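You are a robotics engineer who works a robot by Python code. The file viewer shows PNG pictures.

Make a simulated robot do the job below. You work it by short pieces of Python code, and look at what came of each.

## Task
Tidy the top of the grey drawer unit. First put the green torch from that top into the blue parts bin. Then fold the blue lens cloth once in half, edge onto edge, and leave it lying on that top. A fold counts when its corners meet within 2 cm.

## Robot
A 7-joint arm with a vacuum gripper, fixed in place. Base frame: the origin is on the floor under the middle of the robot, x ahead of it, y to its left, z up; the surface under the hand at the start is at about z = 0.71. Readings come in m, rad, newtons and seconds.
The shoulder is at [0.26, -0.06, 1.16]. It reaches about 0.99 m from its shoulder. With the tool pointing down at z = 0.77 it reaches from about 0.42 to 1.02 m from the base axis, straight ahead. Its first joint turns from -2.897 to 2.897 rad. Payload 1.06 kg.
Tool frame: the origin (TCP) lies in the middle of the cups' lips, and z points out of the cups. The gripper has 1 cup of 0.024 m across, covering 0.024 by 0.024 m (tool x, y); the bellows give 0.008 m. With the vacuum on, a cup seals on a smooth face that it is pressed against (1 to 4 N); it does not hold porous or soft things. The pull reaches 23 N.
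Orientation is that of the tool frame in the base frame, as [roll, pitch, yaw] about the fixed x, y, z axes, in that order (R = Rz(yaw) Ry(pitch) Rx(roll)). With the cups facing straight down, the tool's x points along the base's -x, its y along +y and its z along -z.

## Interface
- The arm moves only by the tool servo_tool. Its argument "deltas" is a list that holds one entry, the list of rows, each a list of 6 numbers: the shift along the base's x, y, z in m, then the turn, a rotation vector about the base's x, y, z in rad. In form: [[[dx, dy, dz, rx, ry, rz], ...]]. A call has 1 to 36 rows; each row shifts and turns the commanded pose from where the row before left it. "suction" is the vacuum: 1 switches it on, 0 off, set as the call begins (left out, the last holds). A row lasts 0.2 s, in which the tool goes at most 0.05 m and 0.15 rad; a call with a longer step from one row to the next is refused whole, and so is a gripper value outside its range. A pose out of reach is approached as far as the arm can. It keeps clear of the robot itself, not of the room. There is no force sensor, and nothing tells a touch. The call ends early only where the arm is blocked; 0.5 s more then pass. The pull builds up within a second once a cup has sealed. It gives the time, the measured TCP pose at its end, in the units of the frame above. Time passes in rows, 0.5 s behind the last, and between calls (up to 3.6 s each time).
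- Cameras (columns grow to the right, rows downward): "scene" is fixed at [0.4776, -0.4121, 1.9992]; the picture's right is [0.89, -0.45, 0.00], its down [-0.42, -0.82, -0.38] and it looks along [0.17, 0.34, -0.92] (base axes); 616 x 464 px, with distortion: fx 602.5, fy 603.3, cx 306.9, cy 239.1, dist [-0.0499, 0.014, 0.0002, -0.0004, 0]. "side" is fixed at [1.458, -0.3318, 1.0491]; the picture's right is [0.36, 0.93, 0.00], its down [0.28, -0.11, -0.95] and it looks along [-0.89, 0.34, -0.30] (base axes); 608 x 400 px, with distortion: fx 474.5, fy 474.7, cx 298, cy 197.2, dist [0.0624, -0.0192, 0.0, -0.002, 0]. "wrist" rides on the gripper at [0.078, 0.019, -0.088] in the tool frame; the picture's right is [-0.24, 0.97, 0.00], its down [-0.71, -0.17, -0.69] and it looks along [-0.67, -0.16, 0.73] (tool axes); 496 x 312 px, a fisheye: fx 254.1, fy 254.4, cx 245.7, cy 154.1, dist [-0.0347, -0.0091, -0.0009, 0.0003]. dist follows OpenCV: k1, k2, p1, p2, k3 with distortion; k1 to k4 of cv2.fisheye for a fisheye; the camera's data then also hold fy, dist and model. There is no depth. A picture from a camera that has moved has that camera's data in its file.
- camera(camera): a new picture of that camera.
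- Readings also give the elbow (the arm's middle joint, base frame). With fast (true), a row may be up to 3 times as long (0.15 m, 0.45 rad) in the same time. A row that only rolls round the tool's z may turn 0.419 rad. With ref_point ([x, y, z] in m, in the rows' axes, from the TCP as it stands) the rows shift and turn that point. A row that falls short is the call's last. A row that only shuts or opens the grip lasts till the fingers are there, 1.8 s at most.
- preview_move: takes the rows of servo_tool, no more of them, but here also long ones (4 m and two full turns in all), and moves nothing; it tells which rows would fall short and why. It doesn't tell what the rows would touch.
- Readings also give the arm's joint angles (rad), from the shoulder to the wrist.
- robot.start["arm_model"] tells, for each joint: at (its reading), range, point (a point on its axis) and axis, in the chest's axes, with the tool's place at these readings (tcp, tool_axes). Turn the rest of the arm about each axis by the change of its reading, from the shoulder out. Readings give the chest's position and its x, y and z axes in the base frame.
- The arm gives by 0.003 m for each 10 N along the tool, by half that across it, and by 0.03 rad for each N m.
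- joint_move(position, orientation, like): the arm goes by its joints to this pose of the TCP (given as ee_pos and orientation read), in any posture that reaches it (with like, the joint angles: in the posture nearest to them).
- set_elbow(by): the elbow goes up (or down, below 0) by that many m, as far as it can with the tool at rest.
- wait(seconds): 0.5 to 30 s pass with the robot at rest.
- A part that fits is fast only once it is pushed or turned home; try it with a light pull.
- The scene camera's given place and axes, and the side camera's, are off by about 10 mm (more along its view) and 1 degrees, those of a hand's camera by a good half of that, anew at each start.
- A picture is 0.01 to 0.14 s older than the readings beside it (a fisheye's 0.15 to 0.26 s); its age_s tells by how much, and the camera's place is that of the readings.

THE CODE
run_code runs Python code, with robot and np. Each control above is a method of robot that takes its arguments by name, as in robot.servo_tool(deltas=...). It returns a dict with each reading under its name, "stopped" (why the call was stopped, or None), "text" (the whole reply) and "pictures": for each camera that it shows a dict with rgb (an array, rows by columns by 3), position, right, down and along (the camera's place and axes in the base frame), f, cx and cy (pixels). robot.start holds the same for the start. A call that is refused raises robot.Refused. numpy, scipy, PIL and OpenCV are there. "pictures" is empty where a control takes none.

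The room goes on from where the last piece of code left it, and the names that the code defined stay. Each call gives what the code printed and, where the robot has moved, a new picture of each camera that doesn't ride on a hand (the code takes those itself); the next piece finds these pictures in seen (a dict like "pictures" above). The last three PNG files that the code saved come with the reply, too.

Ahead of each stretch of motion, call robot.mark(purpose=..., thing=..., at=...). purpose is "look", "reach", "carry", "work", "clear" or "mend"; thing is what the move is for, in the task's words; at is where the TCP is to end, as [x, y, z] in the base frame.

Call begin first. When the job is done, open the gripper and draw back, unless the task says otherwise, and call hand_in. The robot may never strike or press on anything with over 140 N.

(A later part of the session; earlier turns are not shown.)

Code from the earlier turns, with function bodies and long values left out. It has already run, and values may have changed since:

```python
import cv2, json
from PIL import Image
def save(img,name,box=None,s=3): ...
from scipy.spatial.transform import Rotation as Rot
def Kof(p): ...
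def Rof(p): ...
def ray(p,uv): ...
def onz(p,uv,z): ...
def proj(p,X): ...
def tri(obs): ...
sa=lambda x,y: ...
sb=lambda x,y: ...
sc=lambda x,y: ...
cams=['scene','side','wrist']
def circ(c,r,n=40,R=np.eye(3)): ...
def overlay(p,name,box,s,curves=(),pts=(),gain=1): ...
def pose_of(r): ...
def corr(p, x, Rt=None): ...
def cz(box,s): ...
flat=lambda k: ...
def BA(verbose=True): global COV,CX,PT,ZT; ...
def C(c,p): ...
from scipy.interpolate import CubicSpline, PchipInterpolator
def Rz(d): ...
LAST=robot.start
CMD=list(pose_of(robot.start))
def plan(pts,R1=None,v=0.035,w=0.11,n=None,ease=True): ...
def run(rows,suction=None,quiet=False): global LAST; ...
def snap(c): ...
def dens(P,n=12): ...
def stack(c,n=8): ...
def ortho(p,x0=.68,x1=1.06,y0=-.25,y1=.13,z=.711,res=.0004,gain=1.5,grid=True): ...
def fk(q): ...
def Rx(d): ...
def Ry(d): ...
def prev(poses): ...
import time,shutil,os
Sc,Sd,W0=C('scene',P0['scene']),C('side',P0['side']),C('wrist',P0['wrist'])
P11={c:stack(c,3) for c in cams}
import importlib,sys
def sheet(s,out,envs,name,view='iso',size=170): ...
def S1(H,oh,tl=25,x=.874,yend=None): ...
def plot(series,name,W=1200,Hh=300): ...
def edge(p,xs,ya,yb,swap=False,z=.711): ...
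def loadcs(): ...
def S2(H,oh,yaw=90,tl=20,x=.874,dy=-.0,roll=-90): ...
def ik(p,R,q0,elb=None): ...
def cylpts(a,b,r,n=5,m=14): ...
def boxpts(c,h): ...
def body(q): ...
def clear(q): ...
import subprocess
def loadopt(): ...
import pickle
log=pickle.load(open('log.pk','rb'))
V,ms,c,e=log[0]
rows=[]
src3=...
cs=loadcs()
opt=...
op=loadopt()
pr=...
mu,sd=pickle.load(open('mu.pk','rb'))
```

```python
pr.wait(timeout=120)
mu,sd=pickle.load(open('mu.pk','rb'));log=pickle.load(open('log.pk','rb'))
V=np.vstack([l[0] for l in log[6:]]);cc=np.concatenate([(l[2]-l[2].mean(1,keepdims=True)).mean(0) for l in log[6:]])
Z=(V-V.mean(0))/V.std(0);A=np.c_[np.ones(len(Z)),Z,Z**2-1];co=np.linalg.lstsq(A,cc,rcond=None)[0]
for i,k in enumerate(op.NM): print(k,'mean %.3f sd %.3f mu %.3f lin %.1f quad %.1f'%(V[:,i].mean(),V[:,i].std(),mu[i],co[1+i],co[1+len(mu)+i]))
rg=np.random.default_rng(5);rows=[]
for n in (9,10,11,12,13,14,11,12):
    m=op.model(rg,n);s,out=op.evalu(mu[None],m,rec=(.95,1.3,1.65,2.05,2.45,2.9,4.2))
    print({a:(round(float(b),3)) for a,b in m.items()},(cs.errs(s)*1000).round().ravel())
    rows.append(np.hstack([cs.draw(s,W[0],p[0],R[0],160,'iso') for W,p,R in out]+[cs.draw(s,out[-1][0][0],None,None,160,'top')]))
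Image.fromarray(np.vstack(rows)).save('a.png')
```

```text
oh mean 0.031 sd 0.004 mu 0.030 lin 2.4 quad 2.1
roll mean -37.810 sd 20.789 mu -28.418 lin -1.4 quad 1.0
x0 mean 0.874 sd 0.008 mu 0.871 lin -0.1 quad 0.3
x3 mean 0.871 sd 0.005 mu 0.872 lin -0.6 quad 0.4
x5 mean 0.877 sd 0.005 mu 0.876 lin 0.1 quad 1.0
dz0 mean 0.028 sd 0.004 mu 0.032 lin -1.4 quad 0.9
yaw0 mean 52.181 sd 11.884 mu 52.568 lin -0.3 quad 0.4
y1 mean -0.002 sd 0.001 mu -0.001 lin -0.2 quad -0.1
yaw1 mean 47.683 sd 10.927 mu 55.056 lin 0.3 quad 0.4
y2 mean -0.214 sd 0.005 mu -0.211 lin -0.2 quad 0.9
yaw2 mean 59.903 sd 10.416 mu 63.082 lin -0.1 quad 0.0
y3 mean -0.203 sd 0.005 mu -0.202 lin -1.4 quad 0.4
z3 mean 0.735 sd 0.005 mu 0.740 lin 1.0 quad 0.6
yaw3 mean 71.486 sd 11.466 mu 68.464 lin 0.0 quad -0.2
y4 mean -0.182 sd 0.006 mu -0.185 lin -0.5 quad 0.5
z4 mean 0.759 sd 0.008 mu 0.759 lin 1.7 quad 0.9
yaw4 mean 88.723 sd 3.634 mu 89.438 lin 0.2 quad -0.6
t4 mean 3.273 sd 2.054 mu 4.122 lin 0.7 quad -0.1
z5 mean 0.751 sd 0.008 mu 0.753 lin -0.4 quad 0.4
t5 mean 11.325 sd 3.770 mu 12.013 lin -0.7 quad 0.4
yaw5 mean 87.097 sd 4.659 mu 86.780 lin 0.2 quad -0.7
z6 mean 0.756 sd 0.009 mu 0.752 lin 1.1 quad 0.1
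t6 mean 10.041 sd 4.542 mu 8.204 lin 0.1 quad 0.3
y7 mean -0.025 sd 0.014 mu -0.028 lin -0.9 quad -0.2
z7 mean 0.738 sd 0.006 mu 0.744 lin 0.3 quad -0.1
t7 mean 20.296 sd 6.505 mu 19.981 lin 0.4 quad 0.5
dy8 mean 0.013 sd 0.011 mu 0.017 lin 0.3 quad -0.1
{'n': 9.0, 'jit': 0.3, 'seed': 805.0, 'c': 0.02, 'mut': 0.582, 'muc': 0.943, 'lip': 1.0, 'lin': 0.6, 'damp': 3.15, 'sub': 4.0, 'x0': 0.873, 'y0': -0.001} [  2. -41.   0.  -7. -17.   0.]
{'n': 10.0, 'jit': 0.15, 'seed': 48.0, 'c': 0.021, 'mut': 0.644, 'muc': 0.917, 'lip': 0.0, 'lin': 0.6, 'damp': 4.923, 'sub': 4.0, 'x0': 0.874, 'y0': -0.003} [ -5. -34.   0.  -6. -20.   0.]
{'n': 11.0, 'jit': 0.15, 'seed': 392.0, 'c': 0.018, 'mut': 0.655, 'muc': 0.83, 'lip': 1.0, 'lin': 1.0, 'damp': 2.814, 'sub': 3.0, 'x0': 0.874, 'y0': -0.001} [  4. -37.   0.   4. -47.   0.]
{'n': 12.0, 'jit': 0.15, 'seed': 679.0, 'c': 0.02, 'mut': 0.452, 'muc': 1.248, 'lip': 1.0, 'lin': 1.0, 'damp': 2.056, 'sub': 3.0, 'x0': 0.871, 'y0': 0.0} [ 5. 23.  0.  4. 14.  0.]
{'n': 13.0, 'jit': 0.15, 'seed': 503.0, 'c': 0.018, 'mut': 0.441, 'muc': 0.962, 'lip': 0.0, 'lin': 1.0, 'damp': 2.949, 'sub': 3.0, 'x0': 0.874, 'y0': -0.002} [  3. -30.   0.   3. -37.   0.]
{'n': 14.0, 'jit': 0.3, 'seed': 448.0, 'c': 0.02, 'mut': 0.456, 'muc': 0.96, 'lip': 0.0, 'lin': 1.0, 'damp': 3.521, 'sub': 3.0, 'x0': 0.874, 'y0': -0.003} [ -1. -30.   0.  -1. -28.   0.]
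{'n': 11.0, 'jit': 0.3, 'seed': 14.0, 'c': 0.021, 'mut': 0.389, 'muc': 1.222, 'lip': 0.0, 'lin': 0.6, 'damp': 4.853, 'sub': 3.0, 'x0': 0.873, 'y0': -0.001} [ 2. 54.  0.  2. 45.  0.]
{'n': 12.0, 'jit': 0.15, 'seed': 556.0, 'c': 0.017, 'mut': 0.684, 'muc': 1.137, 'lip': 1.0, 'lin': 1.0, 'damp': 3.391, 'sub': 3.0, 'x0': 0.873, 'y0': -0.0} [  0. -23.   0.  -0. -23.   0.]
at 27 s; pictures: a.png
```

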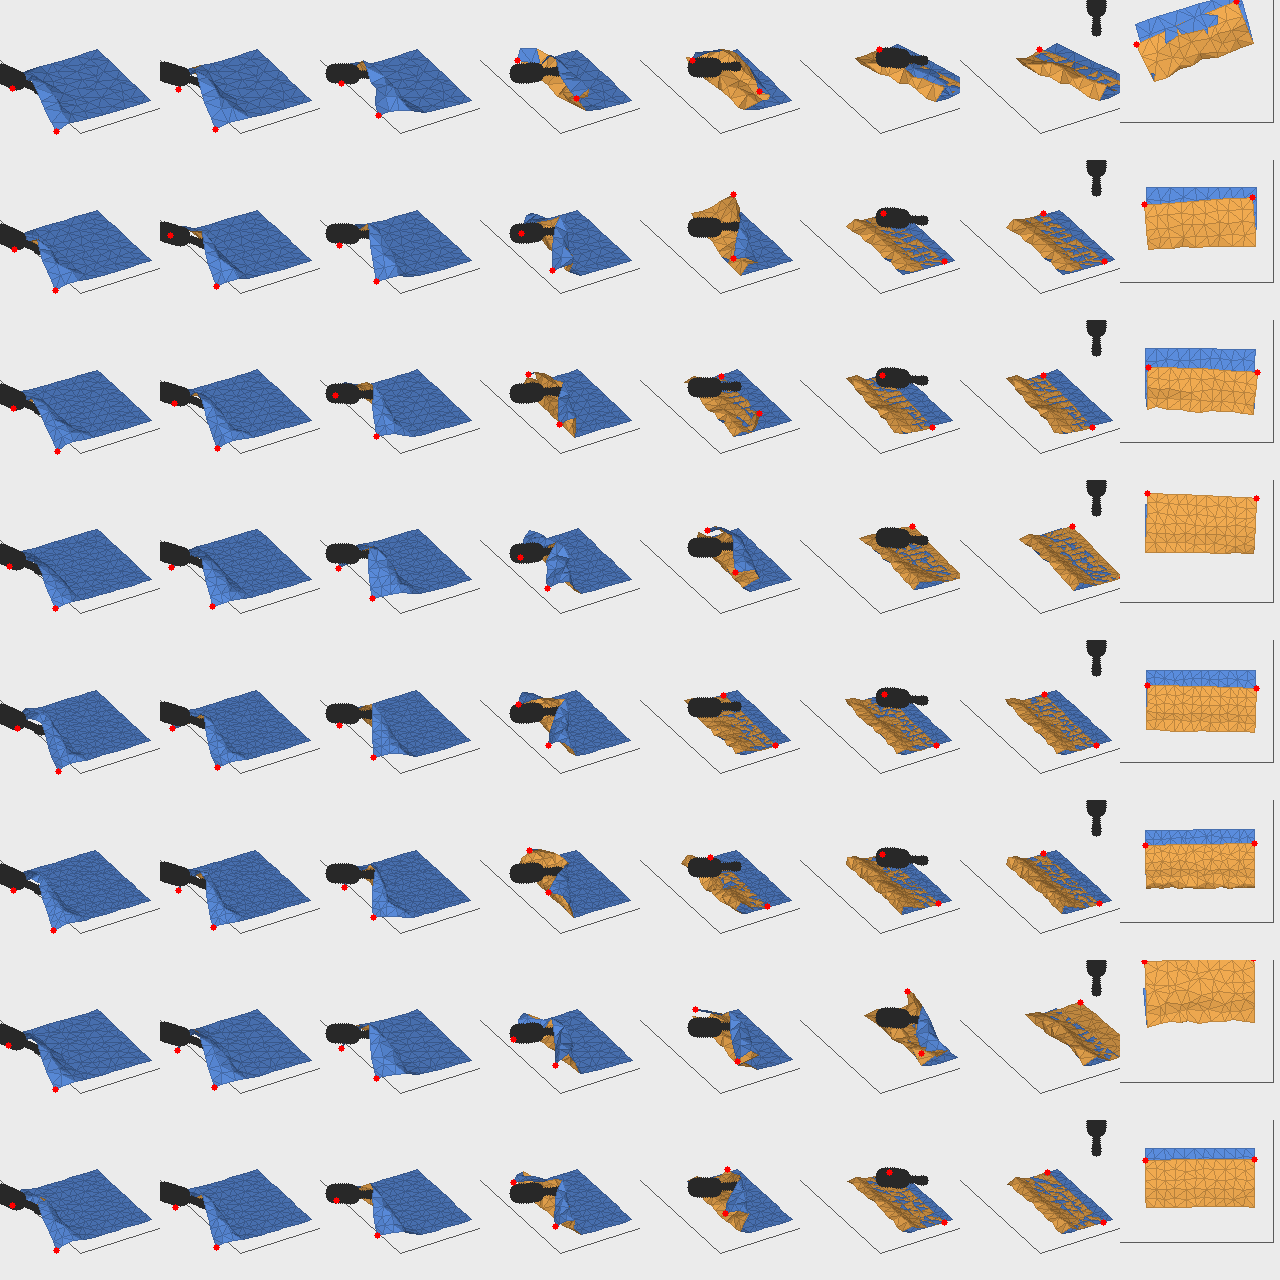

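```python
def blue(p):
    im=np.asarray(p['rgb']).astype(np.float32);return cv2.GaussianBlur((im[...,2]-im[...,0])/(im[...,2]+im[...,0]+1),(0,0),.5),im.mean(2)
def samp(im,uv):
    uv=uv.astype(np.float32);return cv2.remap(im,uv[:,0][None],uv[:,1][None],cv2.INTER_LINEAR)[0]
def hull_yz(pics,x,name=None):
    ys=np.arange(-.28,-.18,.00025);zs=np.arange(.74,.65,-.00025);Y,Z=np.meshgrid(ys,zs);ims=[]
    for c in ('scene','side'):
        uv=proj(C(c,pics[c]),np.c_[np.full(Y.size,x),Y.ravel(),Z.ravel()]).astype(np.float32).reshape(Y.shape+(2,))
        ims.append(cv2.remap(np.asarray(pics[c]['rgb']).astype(np.float32),uv[...,0],uv[...,1],cv2.INTER_CUBIC))
    im=np.ascontiguousarray(np.clip((ims[0]*.6+ims[1]*.8)*1.2,0,255).astype(np.uint8))
    for y in np.arange(-.27,-.18,.01):
        for z in np.arange(.66,.74,.01): cv2.drawMarker(im,(int((y+.28)/.00025),int((.74-z)/.00025)),(255,255,0) if abs(y+.24)>.001 or abs(z-.69)>.001 else (255,0,0),cv2.MARKER_CROSS,5,1)
    return im
Image.fromarray(np.hstack([hull_yz(P11,x) for x in (.84,.872,.90)])).save('a.png')
ROLL=-30
K=[(.868,-.268,.72,52,55),(.868,-.262,.685,52,53),(.871,-.250,.664,52,51),(.872,-.2285,.660,52,48),(.872,-.229,.698,55,39),(.872,-.212,.728,63,29),(.872,-.202,.738,70,26),(.873,-.185,.757,86,20),(.876,-.128,.753,87,14),(.876,-.088,.752,87,15),(.876,-.03,.743,87,23)]
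q=np.array([.4,1.5,.1,1.,1.,1.,0.])
for k in K:
    o=[]
    for e in (-.3,.1,.5,.9):
        q_,er=ik(np.array(k[:3]),cs.TR(k[3],k[4],ROLL),q,e)
        if e==.1: q=q_
        o.append([c for c in clear(q_) if c[1] not in('cup','stem')][0])
    print(k,q.round(2),o)
print(prev([([.877,-.17,.74],CMD[1])]+[(k[:3],cs.TR(k[3],k[4],ROLL)) for k in K])['text'])
```

```text
(0.868, -0.268, 0.72, 52, 55) [0.49 1.4  0.1  1.13 0.86 0.69 0.53] [(0.038, 'body', 'bench'), (0.038, 'body', 'bench'), (0.038, 'body', 'bench'), (0.038, 'body', 'bench')]
(0.868, -0.262, 0.685, 52, 53) [0.5  1.49 0.1  1.05 0.91 0.7  0.47] [(0.032, 'flange', 'bench'), (0.032, 'flange', 'bench'), (0.032, 'flange', 'bench'), (0.032, 'flange', 'bench')]
(0.871, -0.25, 0.664, 52, 51) [0.49 1.54 0.1  1.   0.96 0.72 0.44] [(0.017, 'house', 'bench'), (0.016, 'house', 'bench'), (0.014, 'house', 'bench'), (0.018, 'house', 'bench')]
(0.872, -0.2285, 0.66, 52, 48) [0.48 1.56 0.1  1.01 1.05 0.73 0.36] [(0.019, 'house', 'bench'), (0.017, 'house', 'bench'), (0.014, 'house', 'bench'), (0.02, 'body', 'unit')]
(0.872, -0.229, 0.698, 55, 39) [0.52 1.52 0.1  1.03 1.13 0.9  0.25] [(0.019, 'house', 'bench'), (0.018, 'house', 'bench'), (0.018, 'house', 'bench'), (0.019, 'house', 'bench')]
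(0.872, -0.212, 0.728, 63, 29) [0.53 1.54 0.1  0.96 1.14 1.13 0.2 ] [(0.018, 'house', 'bench'), (0.017, 'house', 'bench'), (0.014, 'house', 'bench'), (0.017, 'house', 'bench')]
(0.872, -0.202, 0.738, 70, 26) [0.51 1.57 0.1  0.88 1.08 1.26 0.22] [(0.016, 'house', 'bench'), (0.015, 'house', 'bench'), (0.014, 'house', 'bench'), (0.017, 'house', 'bench')]
(0.873, -0.185, 0.757, 86, 20) [0.46 1.68 0.1  0.6  0.97 1.57 0.29] [(0.014, 'house', 'bench'), (0.014, 'house', 'bench'), (0.015, 'house', 'bench'), (0.016, 'house', 'bench')]
(0.876, -0.128, 0.753, 87, 14) [0.4  1.7  0.1  0.62 1.08 1.59 0.27] [(0.007, 'body', 'unit'), (0.007, 'body', 'unit'), (0.007, 'body', 'unit'), (0.007, 'body', 'unit')]
(0.876, -0.088, 0.752, 87, 15) [0.35 1.66 0.1  0.73 1.11 1.51 0.22] [(0.007, 'body', 'unit'), (0.007, 'body', 'unit'), (0.007, 'body', 'unit'), (0.007, 'body', 'unit')]
(0.876, -0.03, 0.743, 87, 23) [0.25 1.57 0.1  0.9  1.1  1.31 0.18] [(0.006, 'body', 'unit'), (0.006, 'body', 'unit'), (0.006, 'body', 'unit'), (0.006, 'body', 'unit')]
every row is in reach
at 27 s; pictures: scene, side, a.png
```

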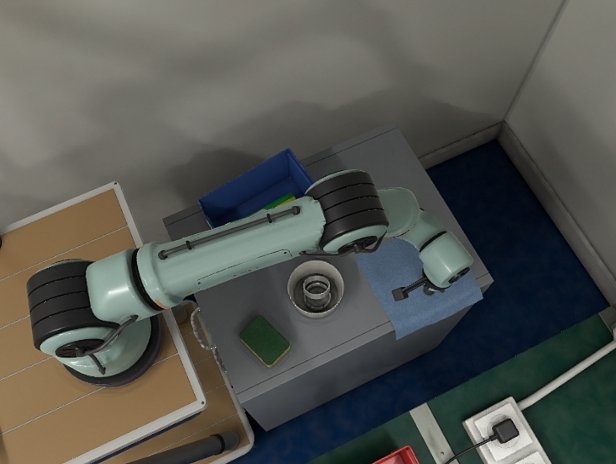

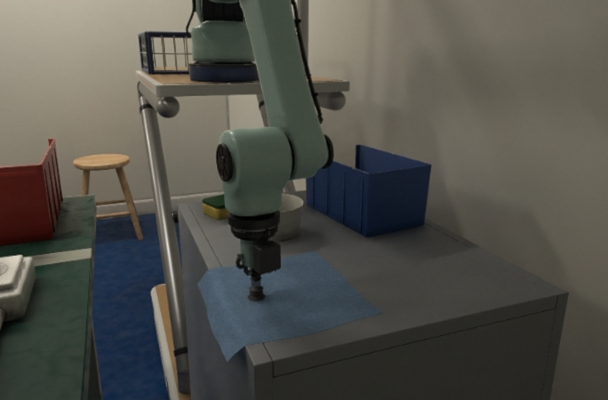

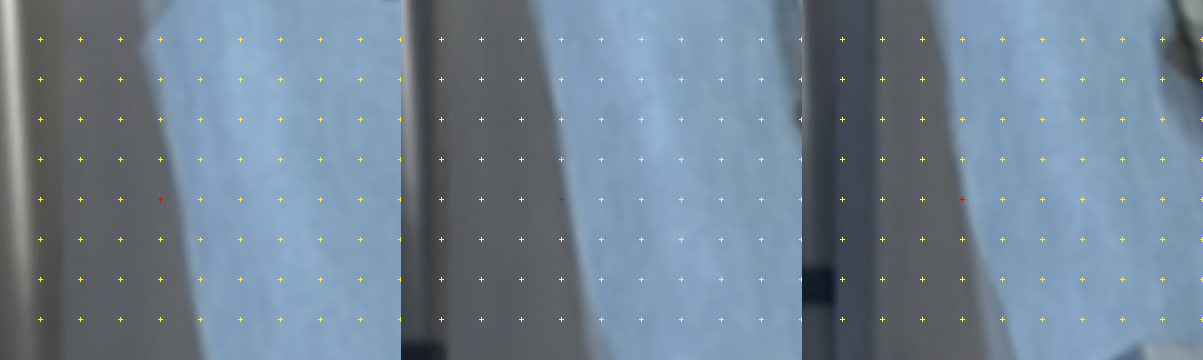

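```python
from scipy.spatial.transform import Slerp
def check(rows,skip=('cup','stem')):
    p,R=CMD[0].copy(),CMD[1].copy();q=np.array(LAST['joint angles']);e=q[2];o=[]
    for d in rows:
        p=p+d[:3];R=Rot.from_rotvec(d[3:]).as_matrix()@R;q,er=ik(p,R,q,e)
        o.append([c for c in clear(q) if c[1] not in skip][0]+(round(float(er),3),))
    print('min clearance',min(o),'max ik err',max(a[3] for a in o),'q end',q.round(2))
def spline(keys,ns):
    # keys: [(pos,R)], ns: rows per leg; smooth through the keys
    P=np.array([CMD[0]]+[np.array(k[0],float) for k in keys]);Rs=Rot.from_matrix(np.array([CMD[1]]+[k[1] for k in keys]))
    t=np.r_[0,np.cumsum(ns)];tt=np.arange(t[-1]+1)
    Pp=PchipInterpolator(t,P,axis=0)(tt);Rr=Slerp(t,Rs)(tt)
    return np.c_[np.diff(Pp,axis=0),(Rr[1:]*Rr[:-1].inv()).as_rotvec()]
TRk=lambda k,roll=None:(k[:3],cs.TR(k[3],k[4],ROLL if roll is None else roll))
robot.mark(purpose='work',thing='blue lens cloth',at=[.877,-.166,.711])
r=run([[0,.002,0,0,0,0],[0,.002,0,0,0,0],[0,0,.004,0,0,0],[0,0,.012,0,0,0]])
rows=plan([[.877,-.19,.752],[.872,-.245,.752],K[0][:3]],TRk(K[0])[1],w=.135)
print(len(rows),np.abs(np.linalg.norm(rows[:,3:],axis=1)).max());check(rows)
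robot.mark(purpose='reach',thing='blue lens cloth',at=list(K[3][:3]))
r=run(rows)
def look(side=(150,170,420,390),scene=(330,190,520,400),n=2,pts=()):
    global PP,TT
    PP={c:stack(c,n) for c in cams};TT=pose_of(LAST)
    overlay(C('wrist',PP['wrist']),'c.png',(0,0,496,312),2.2,[],[],1.3)
    overlay(C('side',PP['side']),'b.png',side,1200/(side[2]-side[0]),[],pts,1.8)
    overlay(C('scene',PP['scene']),'a.png',scene,900/(scene[2]-scene[0]),[],pts,1.5)
look(side=(60,100,420,390))
```

```text
n 4 t 28.1 pos [ 0.8775 -0.166   0.7252] err [-0.0015  0.     -0.0006] rerr [ 0.0037 -0.0001  0.0019] stopped None q [0.148, 1.299, 0.133, 1.381, -0.272, 0.478, -0.129]
20 0.13152402304323957
min clearance (0.038, 'body', 'bench', 0.0) max ik err 0.0 q end [0.51 1.4  0.13 1.14 0.82 0.67 0.55]
n 20 t 32.6 pos [ 0.8649 -0.2669  0.7211] err [-0.0031  0.0011  0.0011] rerr [-0.0021 -0.005   0.0016] stopped None q [0.627, 1.395, 0.344, 1.206, 0.536, 0.553, 0.674]
at 33 s; pictures: scene, side, c.png, b.png, a.png
```

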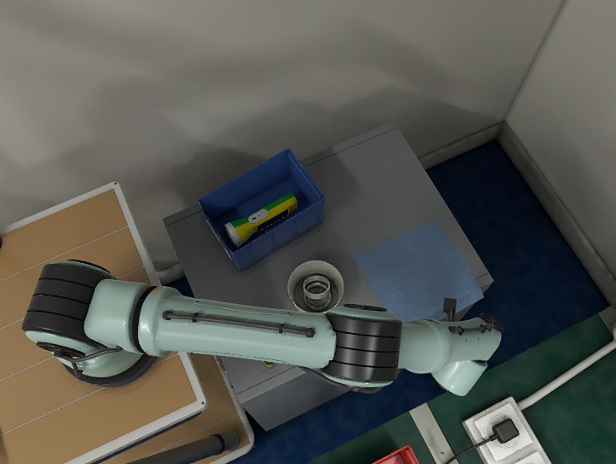

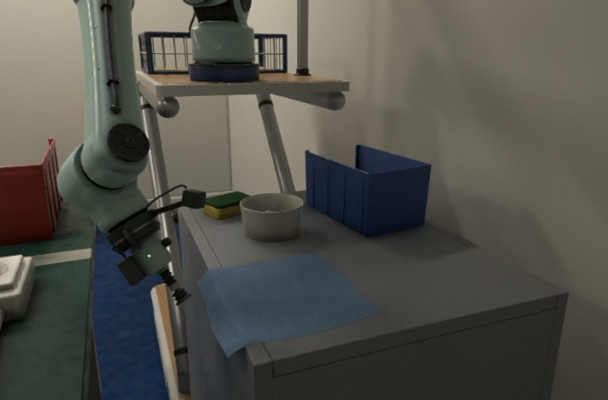

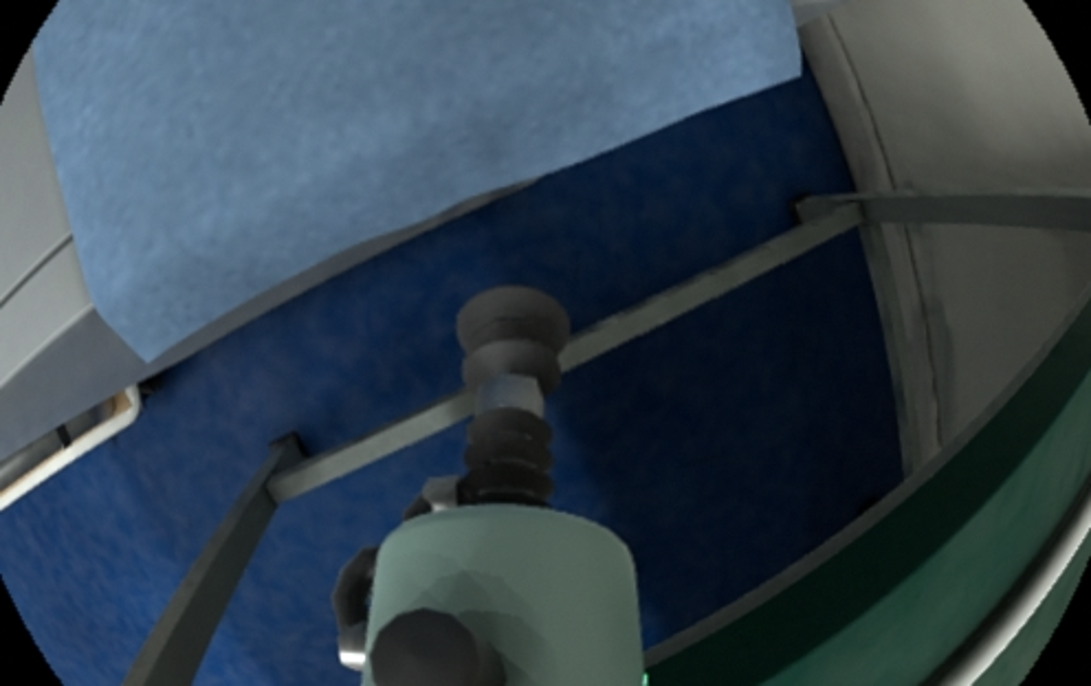

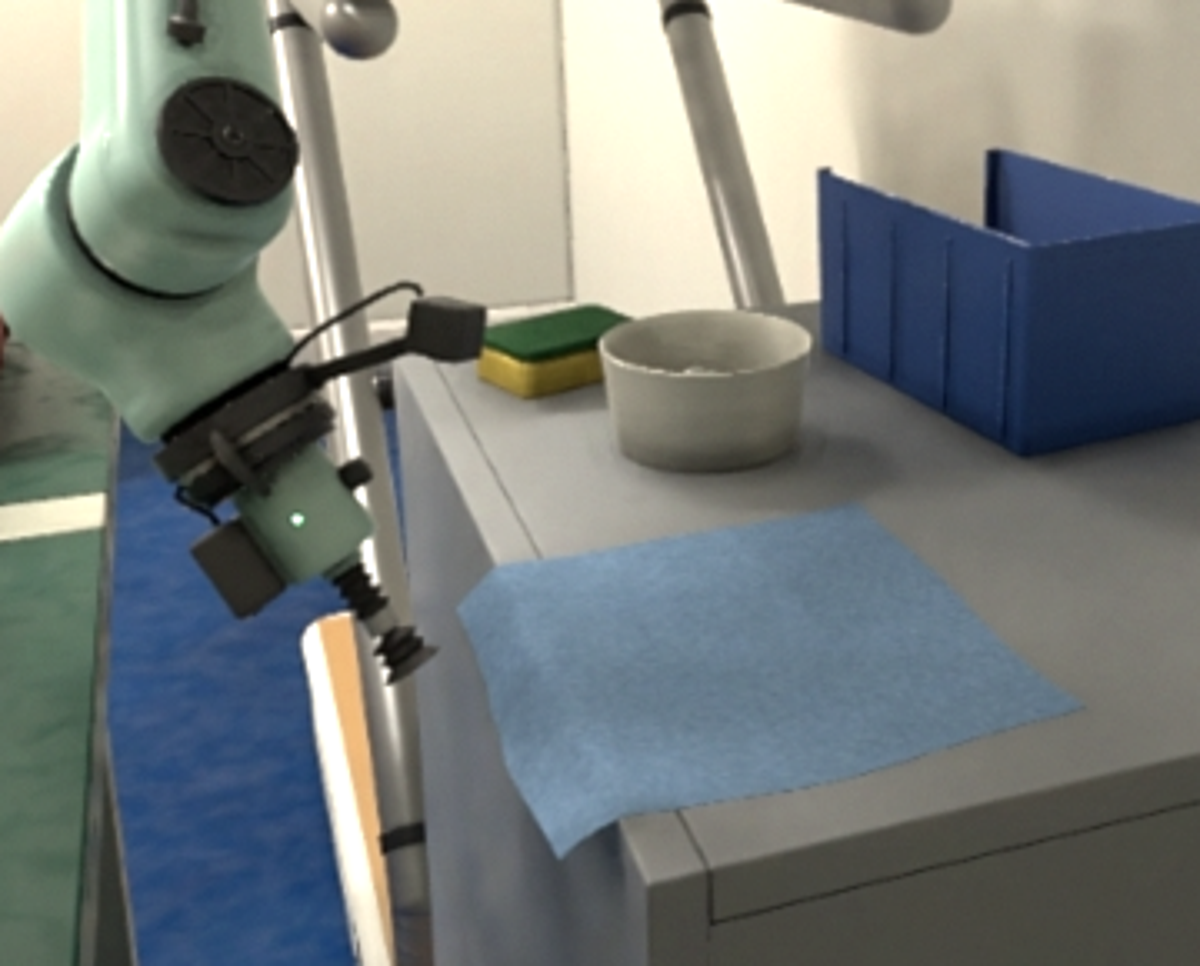

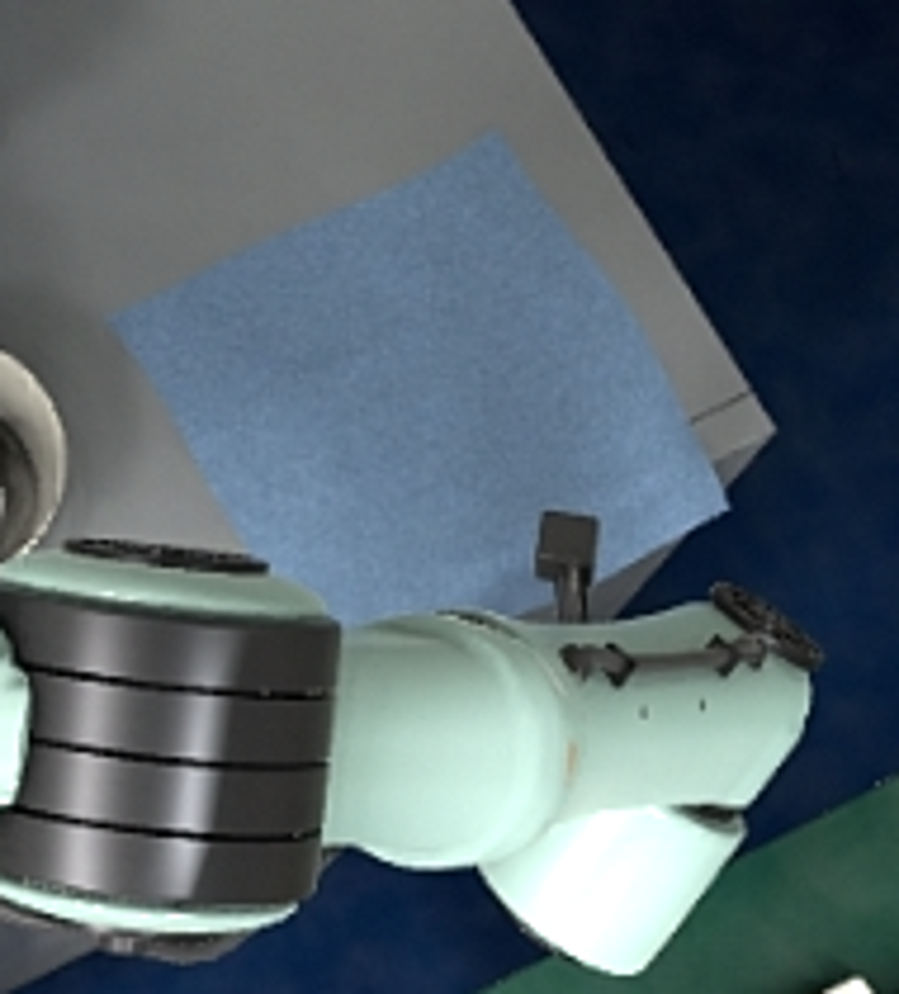

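```python
def bodyover(name,c,box,s):
    q=np.array(LAST['joint angles']);off=np.array(LAST['ee_pos'])-fk(q)[0];p=C(c,PP[c])
    im=Image.fromarray(np.clip(p['rgb']*1.8,0,255).astype(np.uint8)).crop(box);im=np.array(im.resize((int(im.width*s),int(im.height*s)),Image.BICUBIC))
    for k,P in body(q).items():
        if k=='fore': P=P[:70]
        uv=((proj(p,P+off)-np.array(box[:2])+.5)*s-.5).astype(np.float32);cv2.polylines(im,[cv2.convexHull(uv).astype(np.int32)],True,(255,0,0),1)
    Image.fromarray(im).save(name);print(off)
bodyover('b.png','side',(40,110,240,320),5.5)
bodyover('a.png','scene',(410,280,530,410),7)
a_=cz((330,190),900/190);b_=cz((60,100),1200/360);c_=cz((0,0),2.2);Wc=C('wrist',PP['wrist'])
print('D',tri([(Sd,b_(457,609)),(Wc,c_(149,363))]));print('C',tri([(Sd,b_(563,858)),(Wc,c_(802,77)),(Sc,a_(731,510))]))
print('A',onz(Sc,a_(108,319),.7115),'B',onz(Sc,a_(499,129),.7115))
print([onz(Wc,c_(*q),.687) for q in [(380,235),(450,206),(520,183),(600,155)]])
```

```text
[ 0.0002  0.0009 -0.0016]
[ 0.0002  0.0009 -0.0016]
D (array([ 0.7678, -0.2343,  0.6938]), [0.000626685887274818, 0.0006266858872747892])
C (array([ 0.9823, -0.2365,  0.7009]), [0.0011732130732704993, 0.001560969136768435, 0.002263017269728077])
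A [ 0.7609 -0.0276  0.7115] B [ 0.9802 -0.0234  0.7115]
[array([ 0.8467, -0.2335,  0.687 ]), array([ 0.8671, -0.2345,  0.687 ]), array([ 0.8871, -0.2365,  0.687 ]), array([ 0.9115, -0.2376,  0.687 ])]
at 33 s; pictures: b.png, a.png
```

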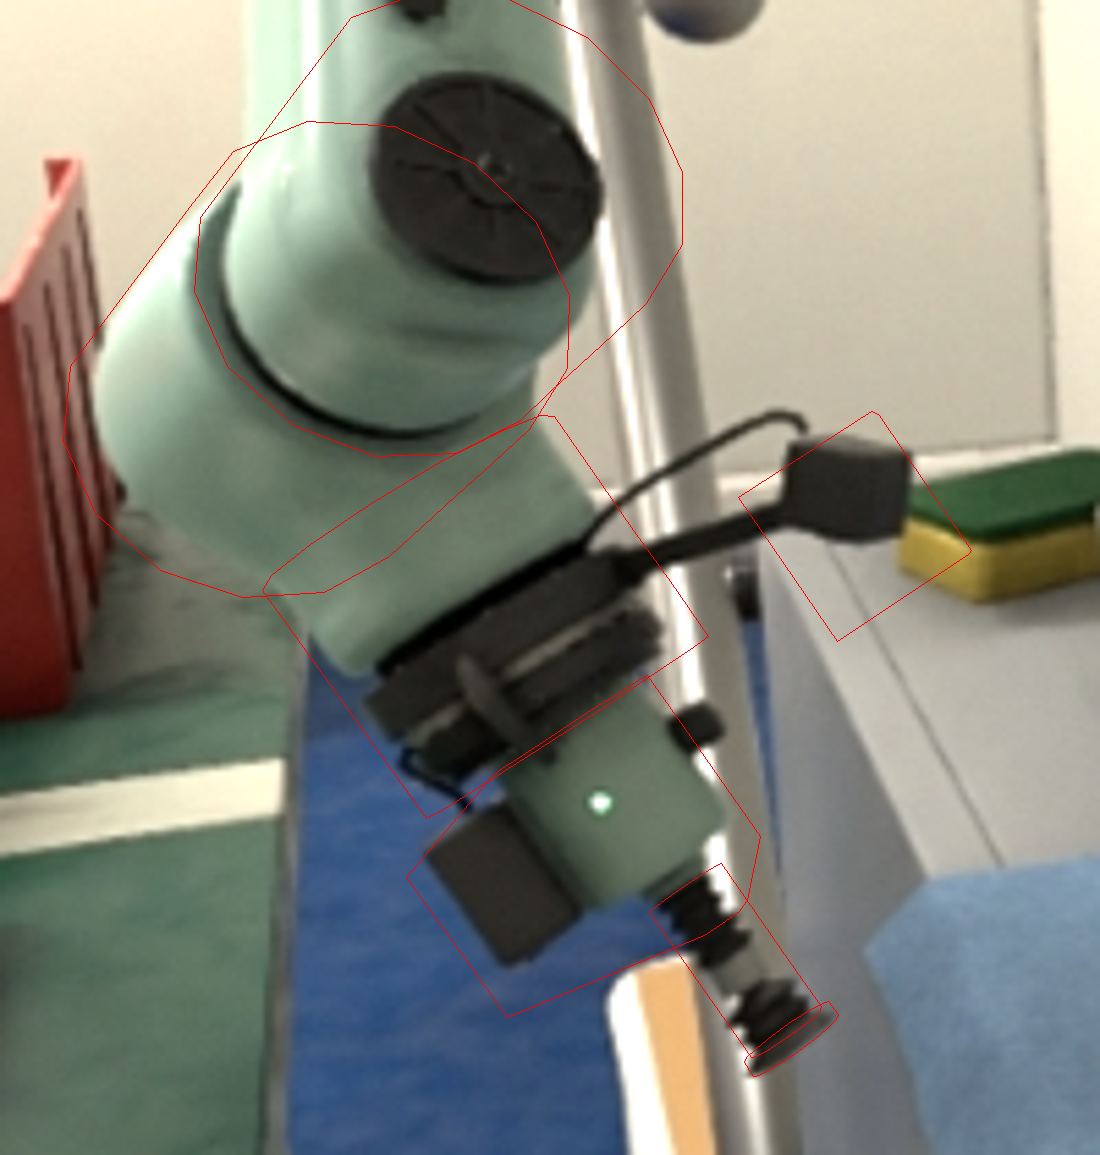

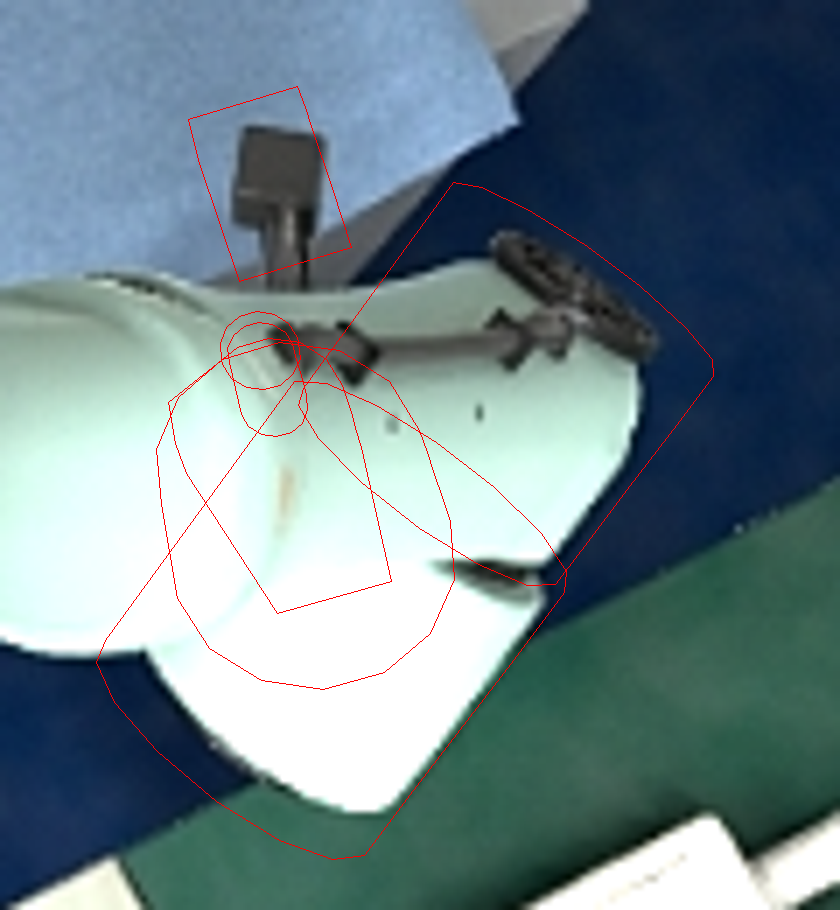

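```python
OFF=np.array([.002,-.0007,0])
def KK(k,roll=None): return (np.array(k[:3])+OFF,cs.TR(k[3],k[4],ROLL if roll is None else roll))
rows=spline([KK(k) for k in [(.869,-.261,.686,52,52),(.871,-.248,.665,52,49),(.873,-.2288,.661,52,46)]],[3,2,3]);check(rows)
robot.mark(purpose='reach',thing='blue lens cloth',at=[.873,-.229,.661])
r=run(rows)
look(side=(60,170,400,390))
```

```text
min clearance (0.01, 'house', 'bench', 0.0) max ik err 0.0 q end [0.61 1.58 0.34 1.03 0.76 0.64 0.45]
n 8 t 34.6 pos [ 0.8734 -0.23    0.6613] err [-0.0016 -0.0005  0.0003] rerr [-0.0015  0.0026  0.001 ] stopped None q [0.675, 1.581, 0.478, 1.08, 0.557, 0.562, 0.543]
at 35 s; pictures: scene, side, c.png, b.png, a.png
```

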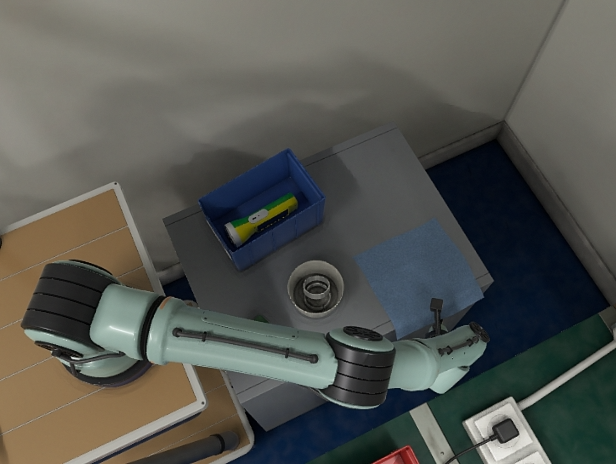

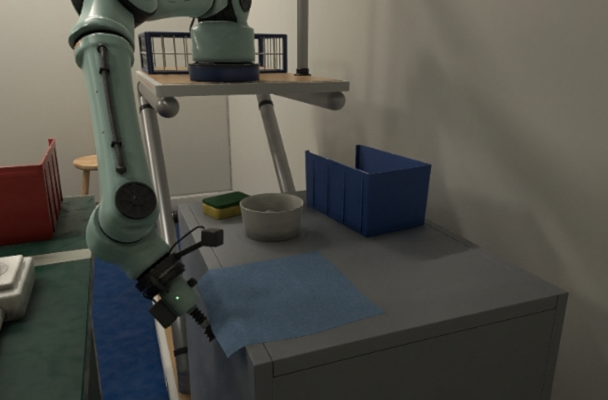

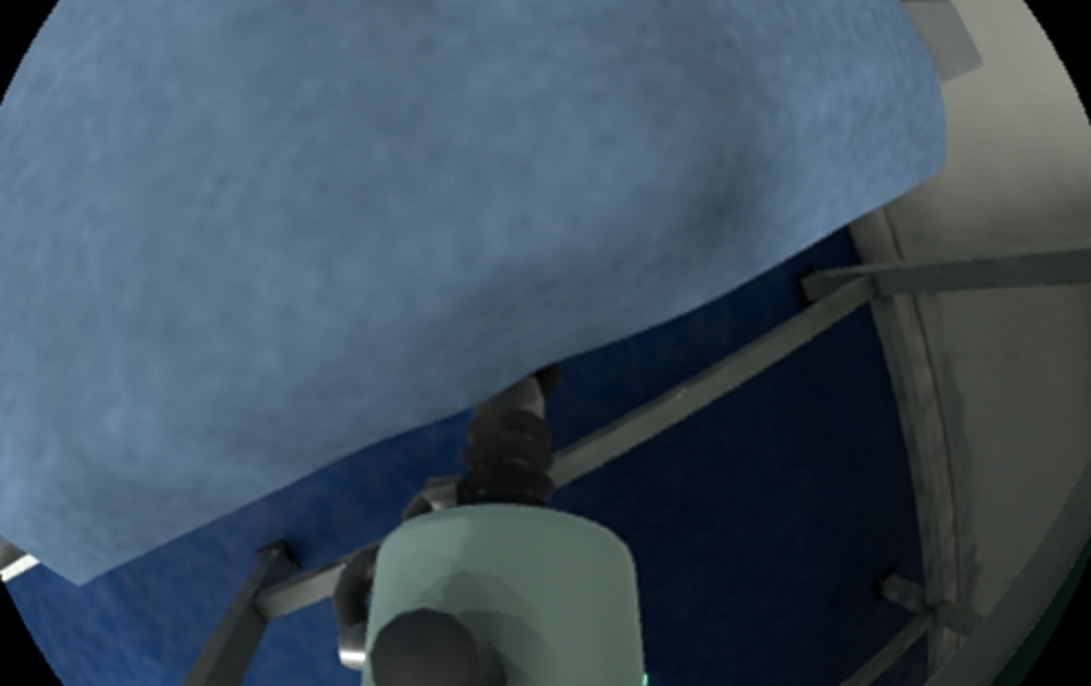

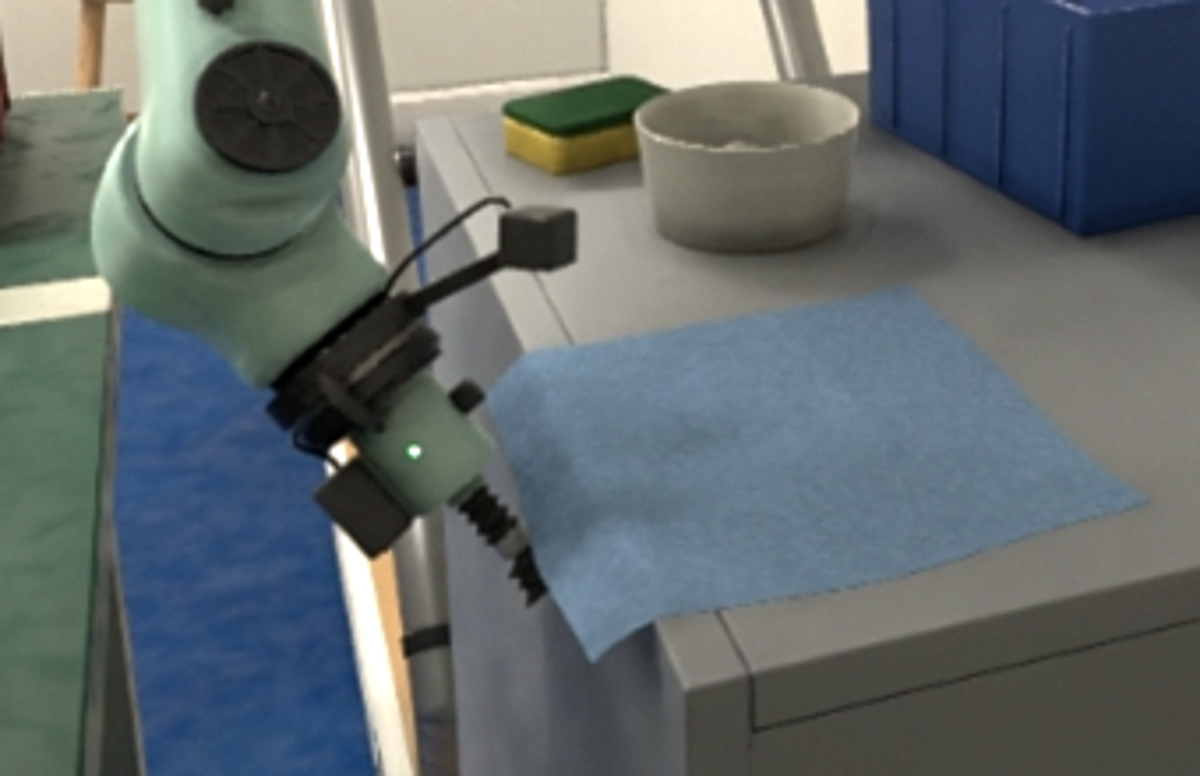

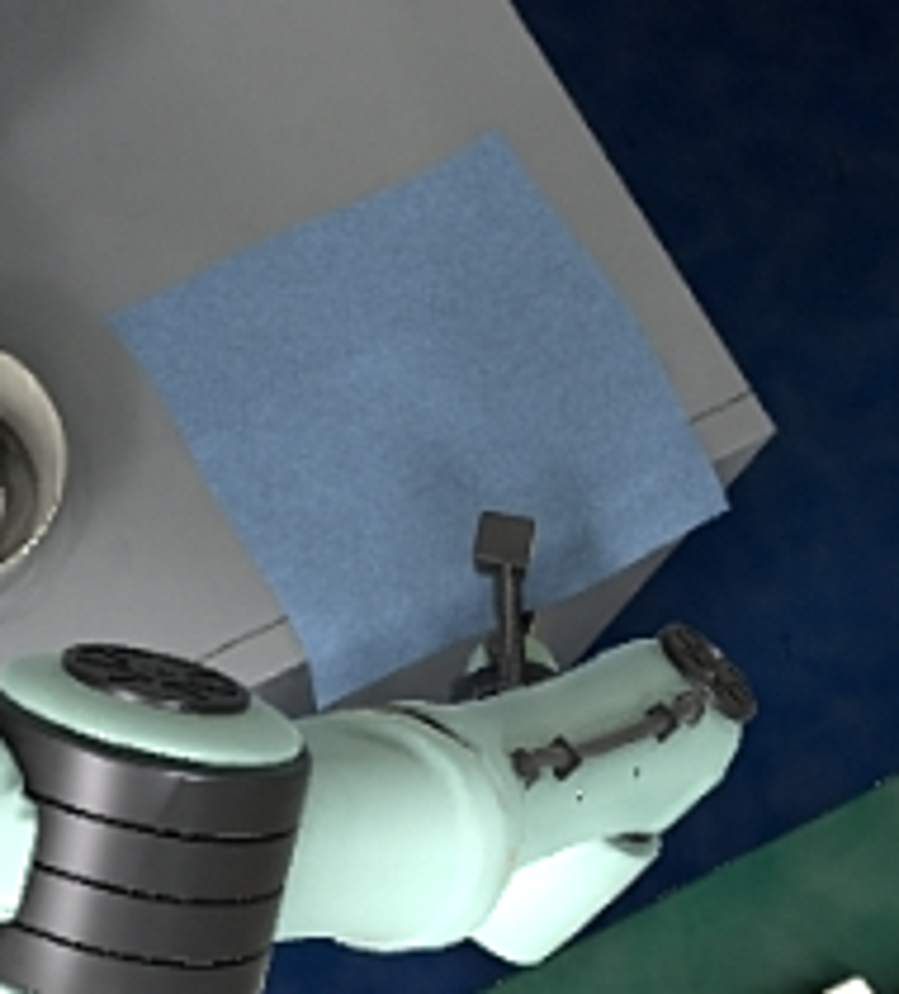

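```python
rows=spline([KK(k) for k in [(.873,-.2295,.697,55,37),(.873,-.2265,.716,59,31)]],[4,2]);check(rows);check(rows,skip=('house','flange','fore','cam'))
robot.mark(purpose='work',thing='blue lens cloth',at=[.876,-.03,.743])
r=run(rows)
look(side=(60,170,400,390))
```

```text
min clearance (0.007, 'house', 'bench', 0.0) max ik err 0.0 q end [0.72 1.58 0.48 1.   0.72 0.88 0.35]
min clearance (0.005, 'cup', 'unit', 0.0) max ik err 0.0 q end [0.72 1.58 0.48 1.   0.72 0.88 0.35]
n 6 t 36.2 pos [ 0.8742 -0.2281  0.7156] err [-0.0008 -0.0009 -0.0004] rerr [ 0.001  -0.0015 -0.    ] stopped None q [0.806, 1.604, 0.637, 1.052, 0.511, 0.81, 0.426]
at 36 s; pictures: scene, side, c.png, b.png, a.png
```

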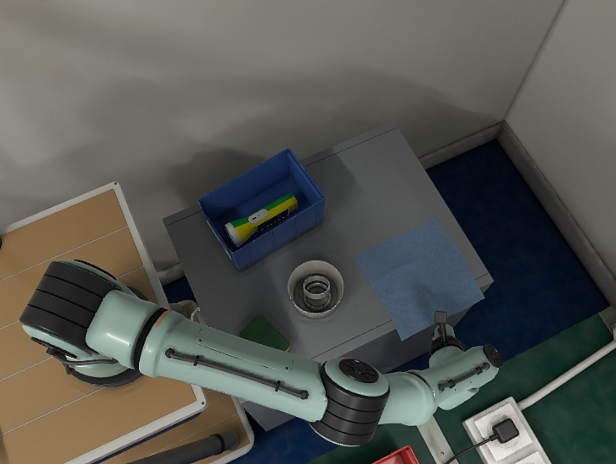

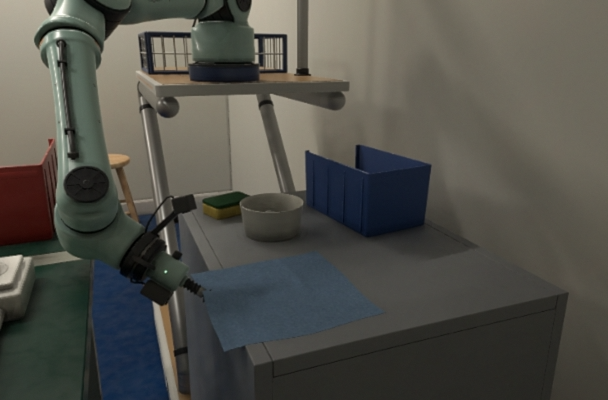

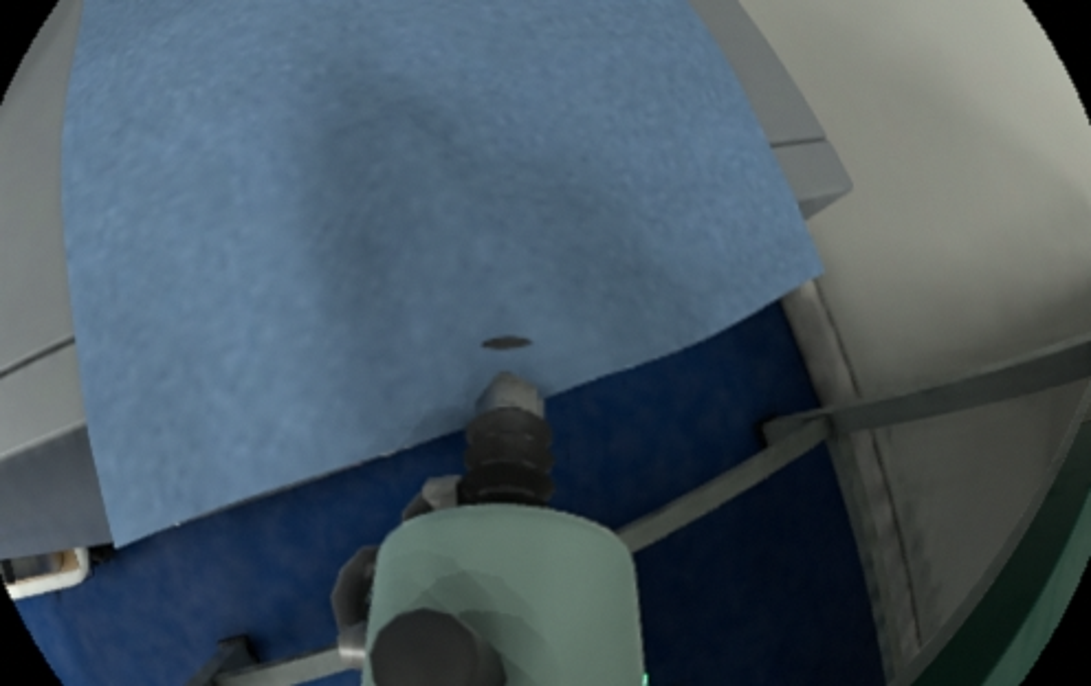

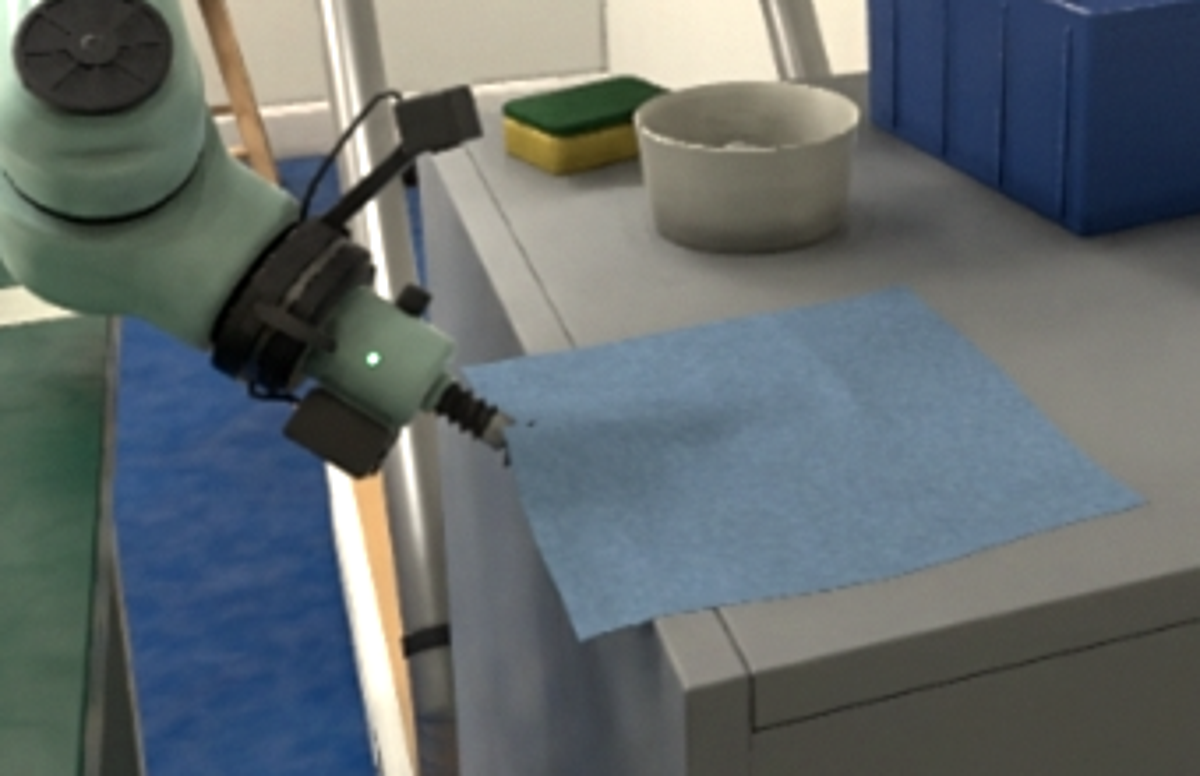

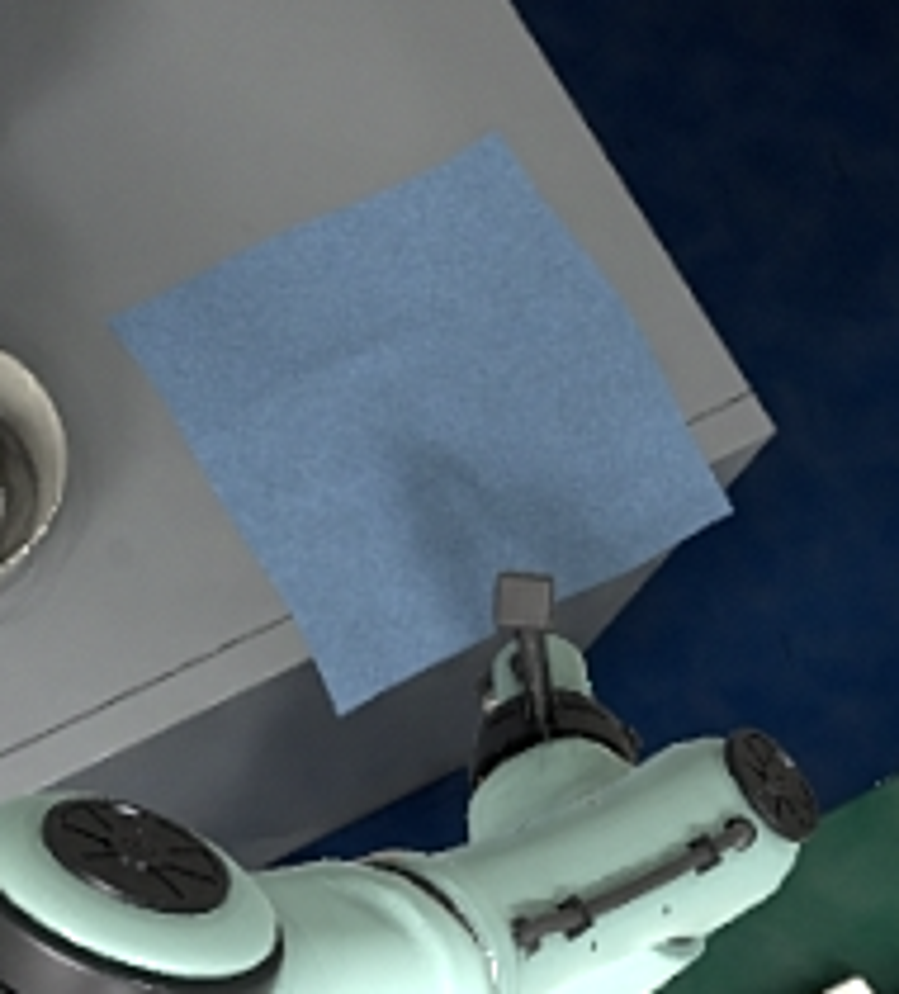

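```python
rows=spline([KK(k) for k in [(.873,-.212,.728,63,29),(.874,-.202,.739,71,26),(.875,-.185,.757,84,21)]],[2,2,3]);check(rows);check(rows,skip=('house','flange','fore','cam'))
r=run(rows)
look(side=(60,150,400,390))
```

```text
min clearance (0.011, 'house', 'bench', 0.0) max ik err 0.0 q end [0.64 1.68 0.64 0.72 0.42 1.37 0.42]
min clearance (0.006, 'cup', 'unit', 0.0) max ik err 0.0 q end [0.64 1.68 0.64 0.72 0.42 1.37 0.42]
n 7 t 38.1 pos [ 0.8747 -0.1858  0.7582] err [-0.0023 -0.0001  0.0012] rerr [-0.0041 -0.0001  0.005 ] stopped None q [0.682, 1.676, 0.702, 0.775, 0.344, 1.33, 0.433]
at 38 s; pictures: scene, side, c.png, b.png, a.png
```

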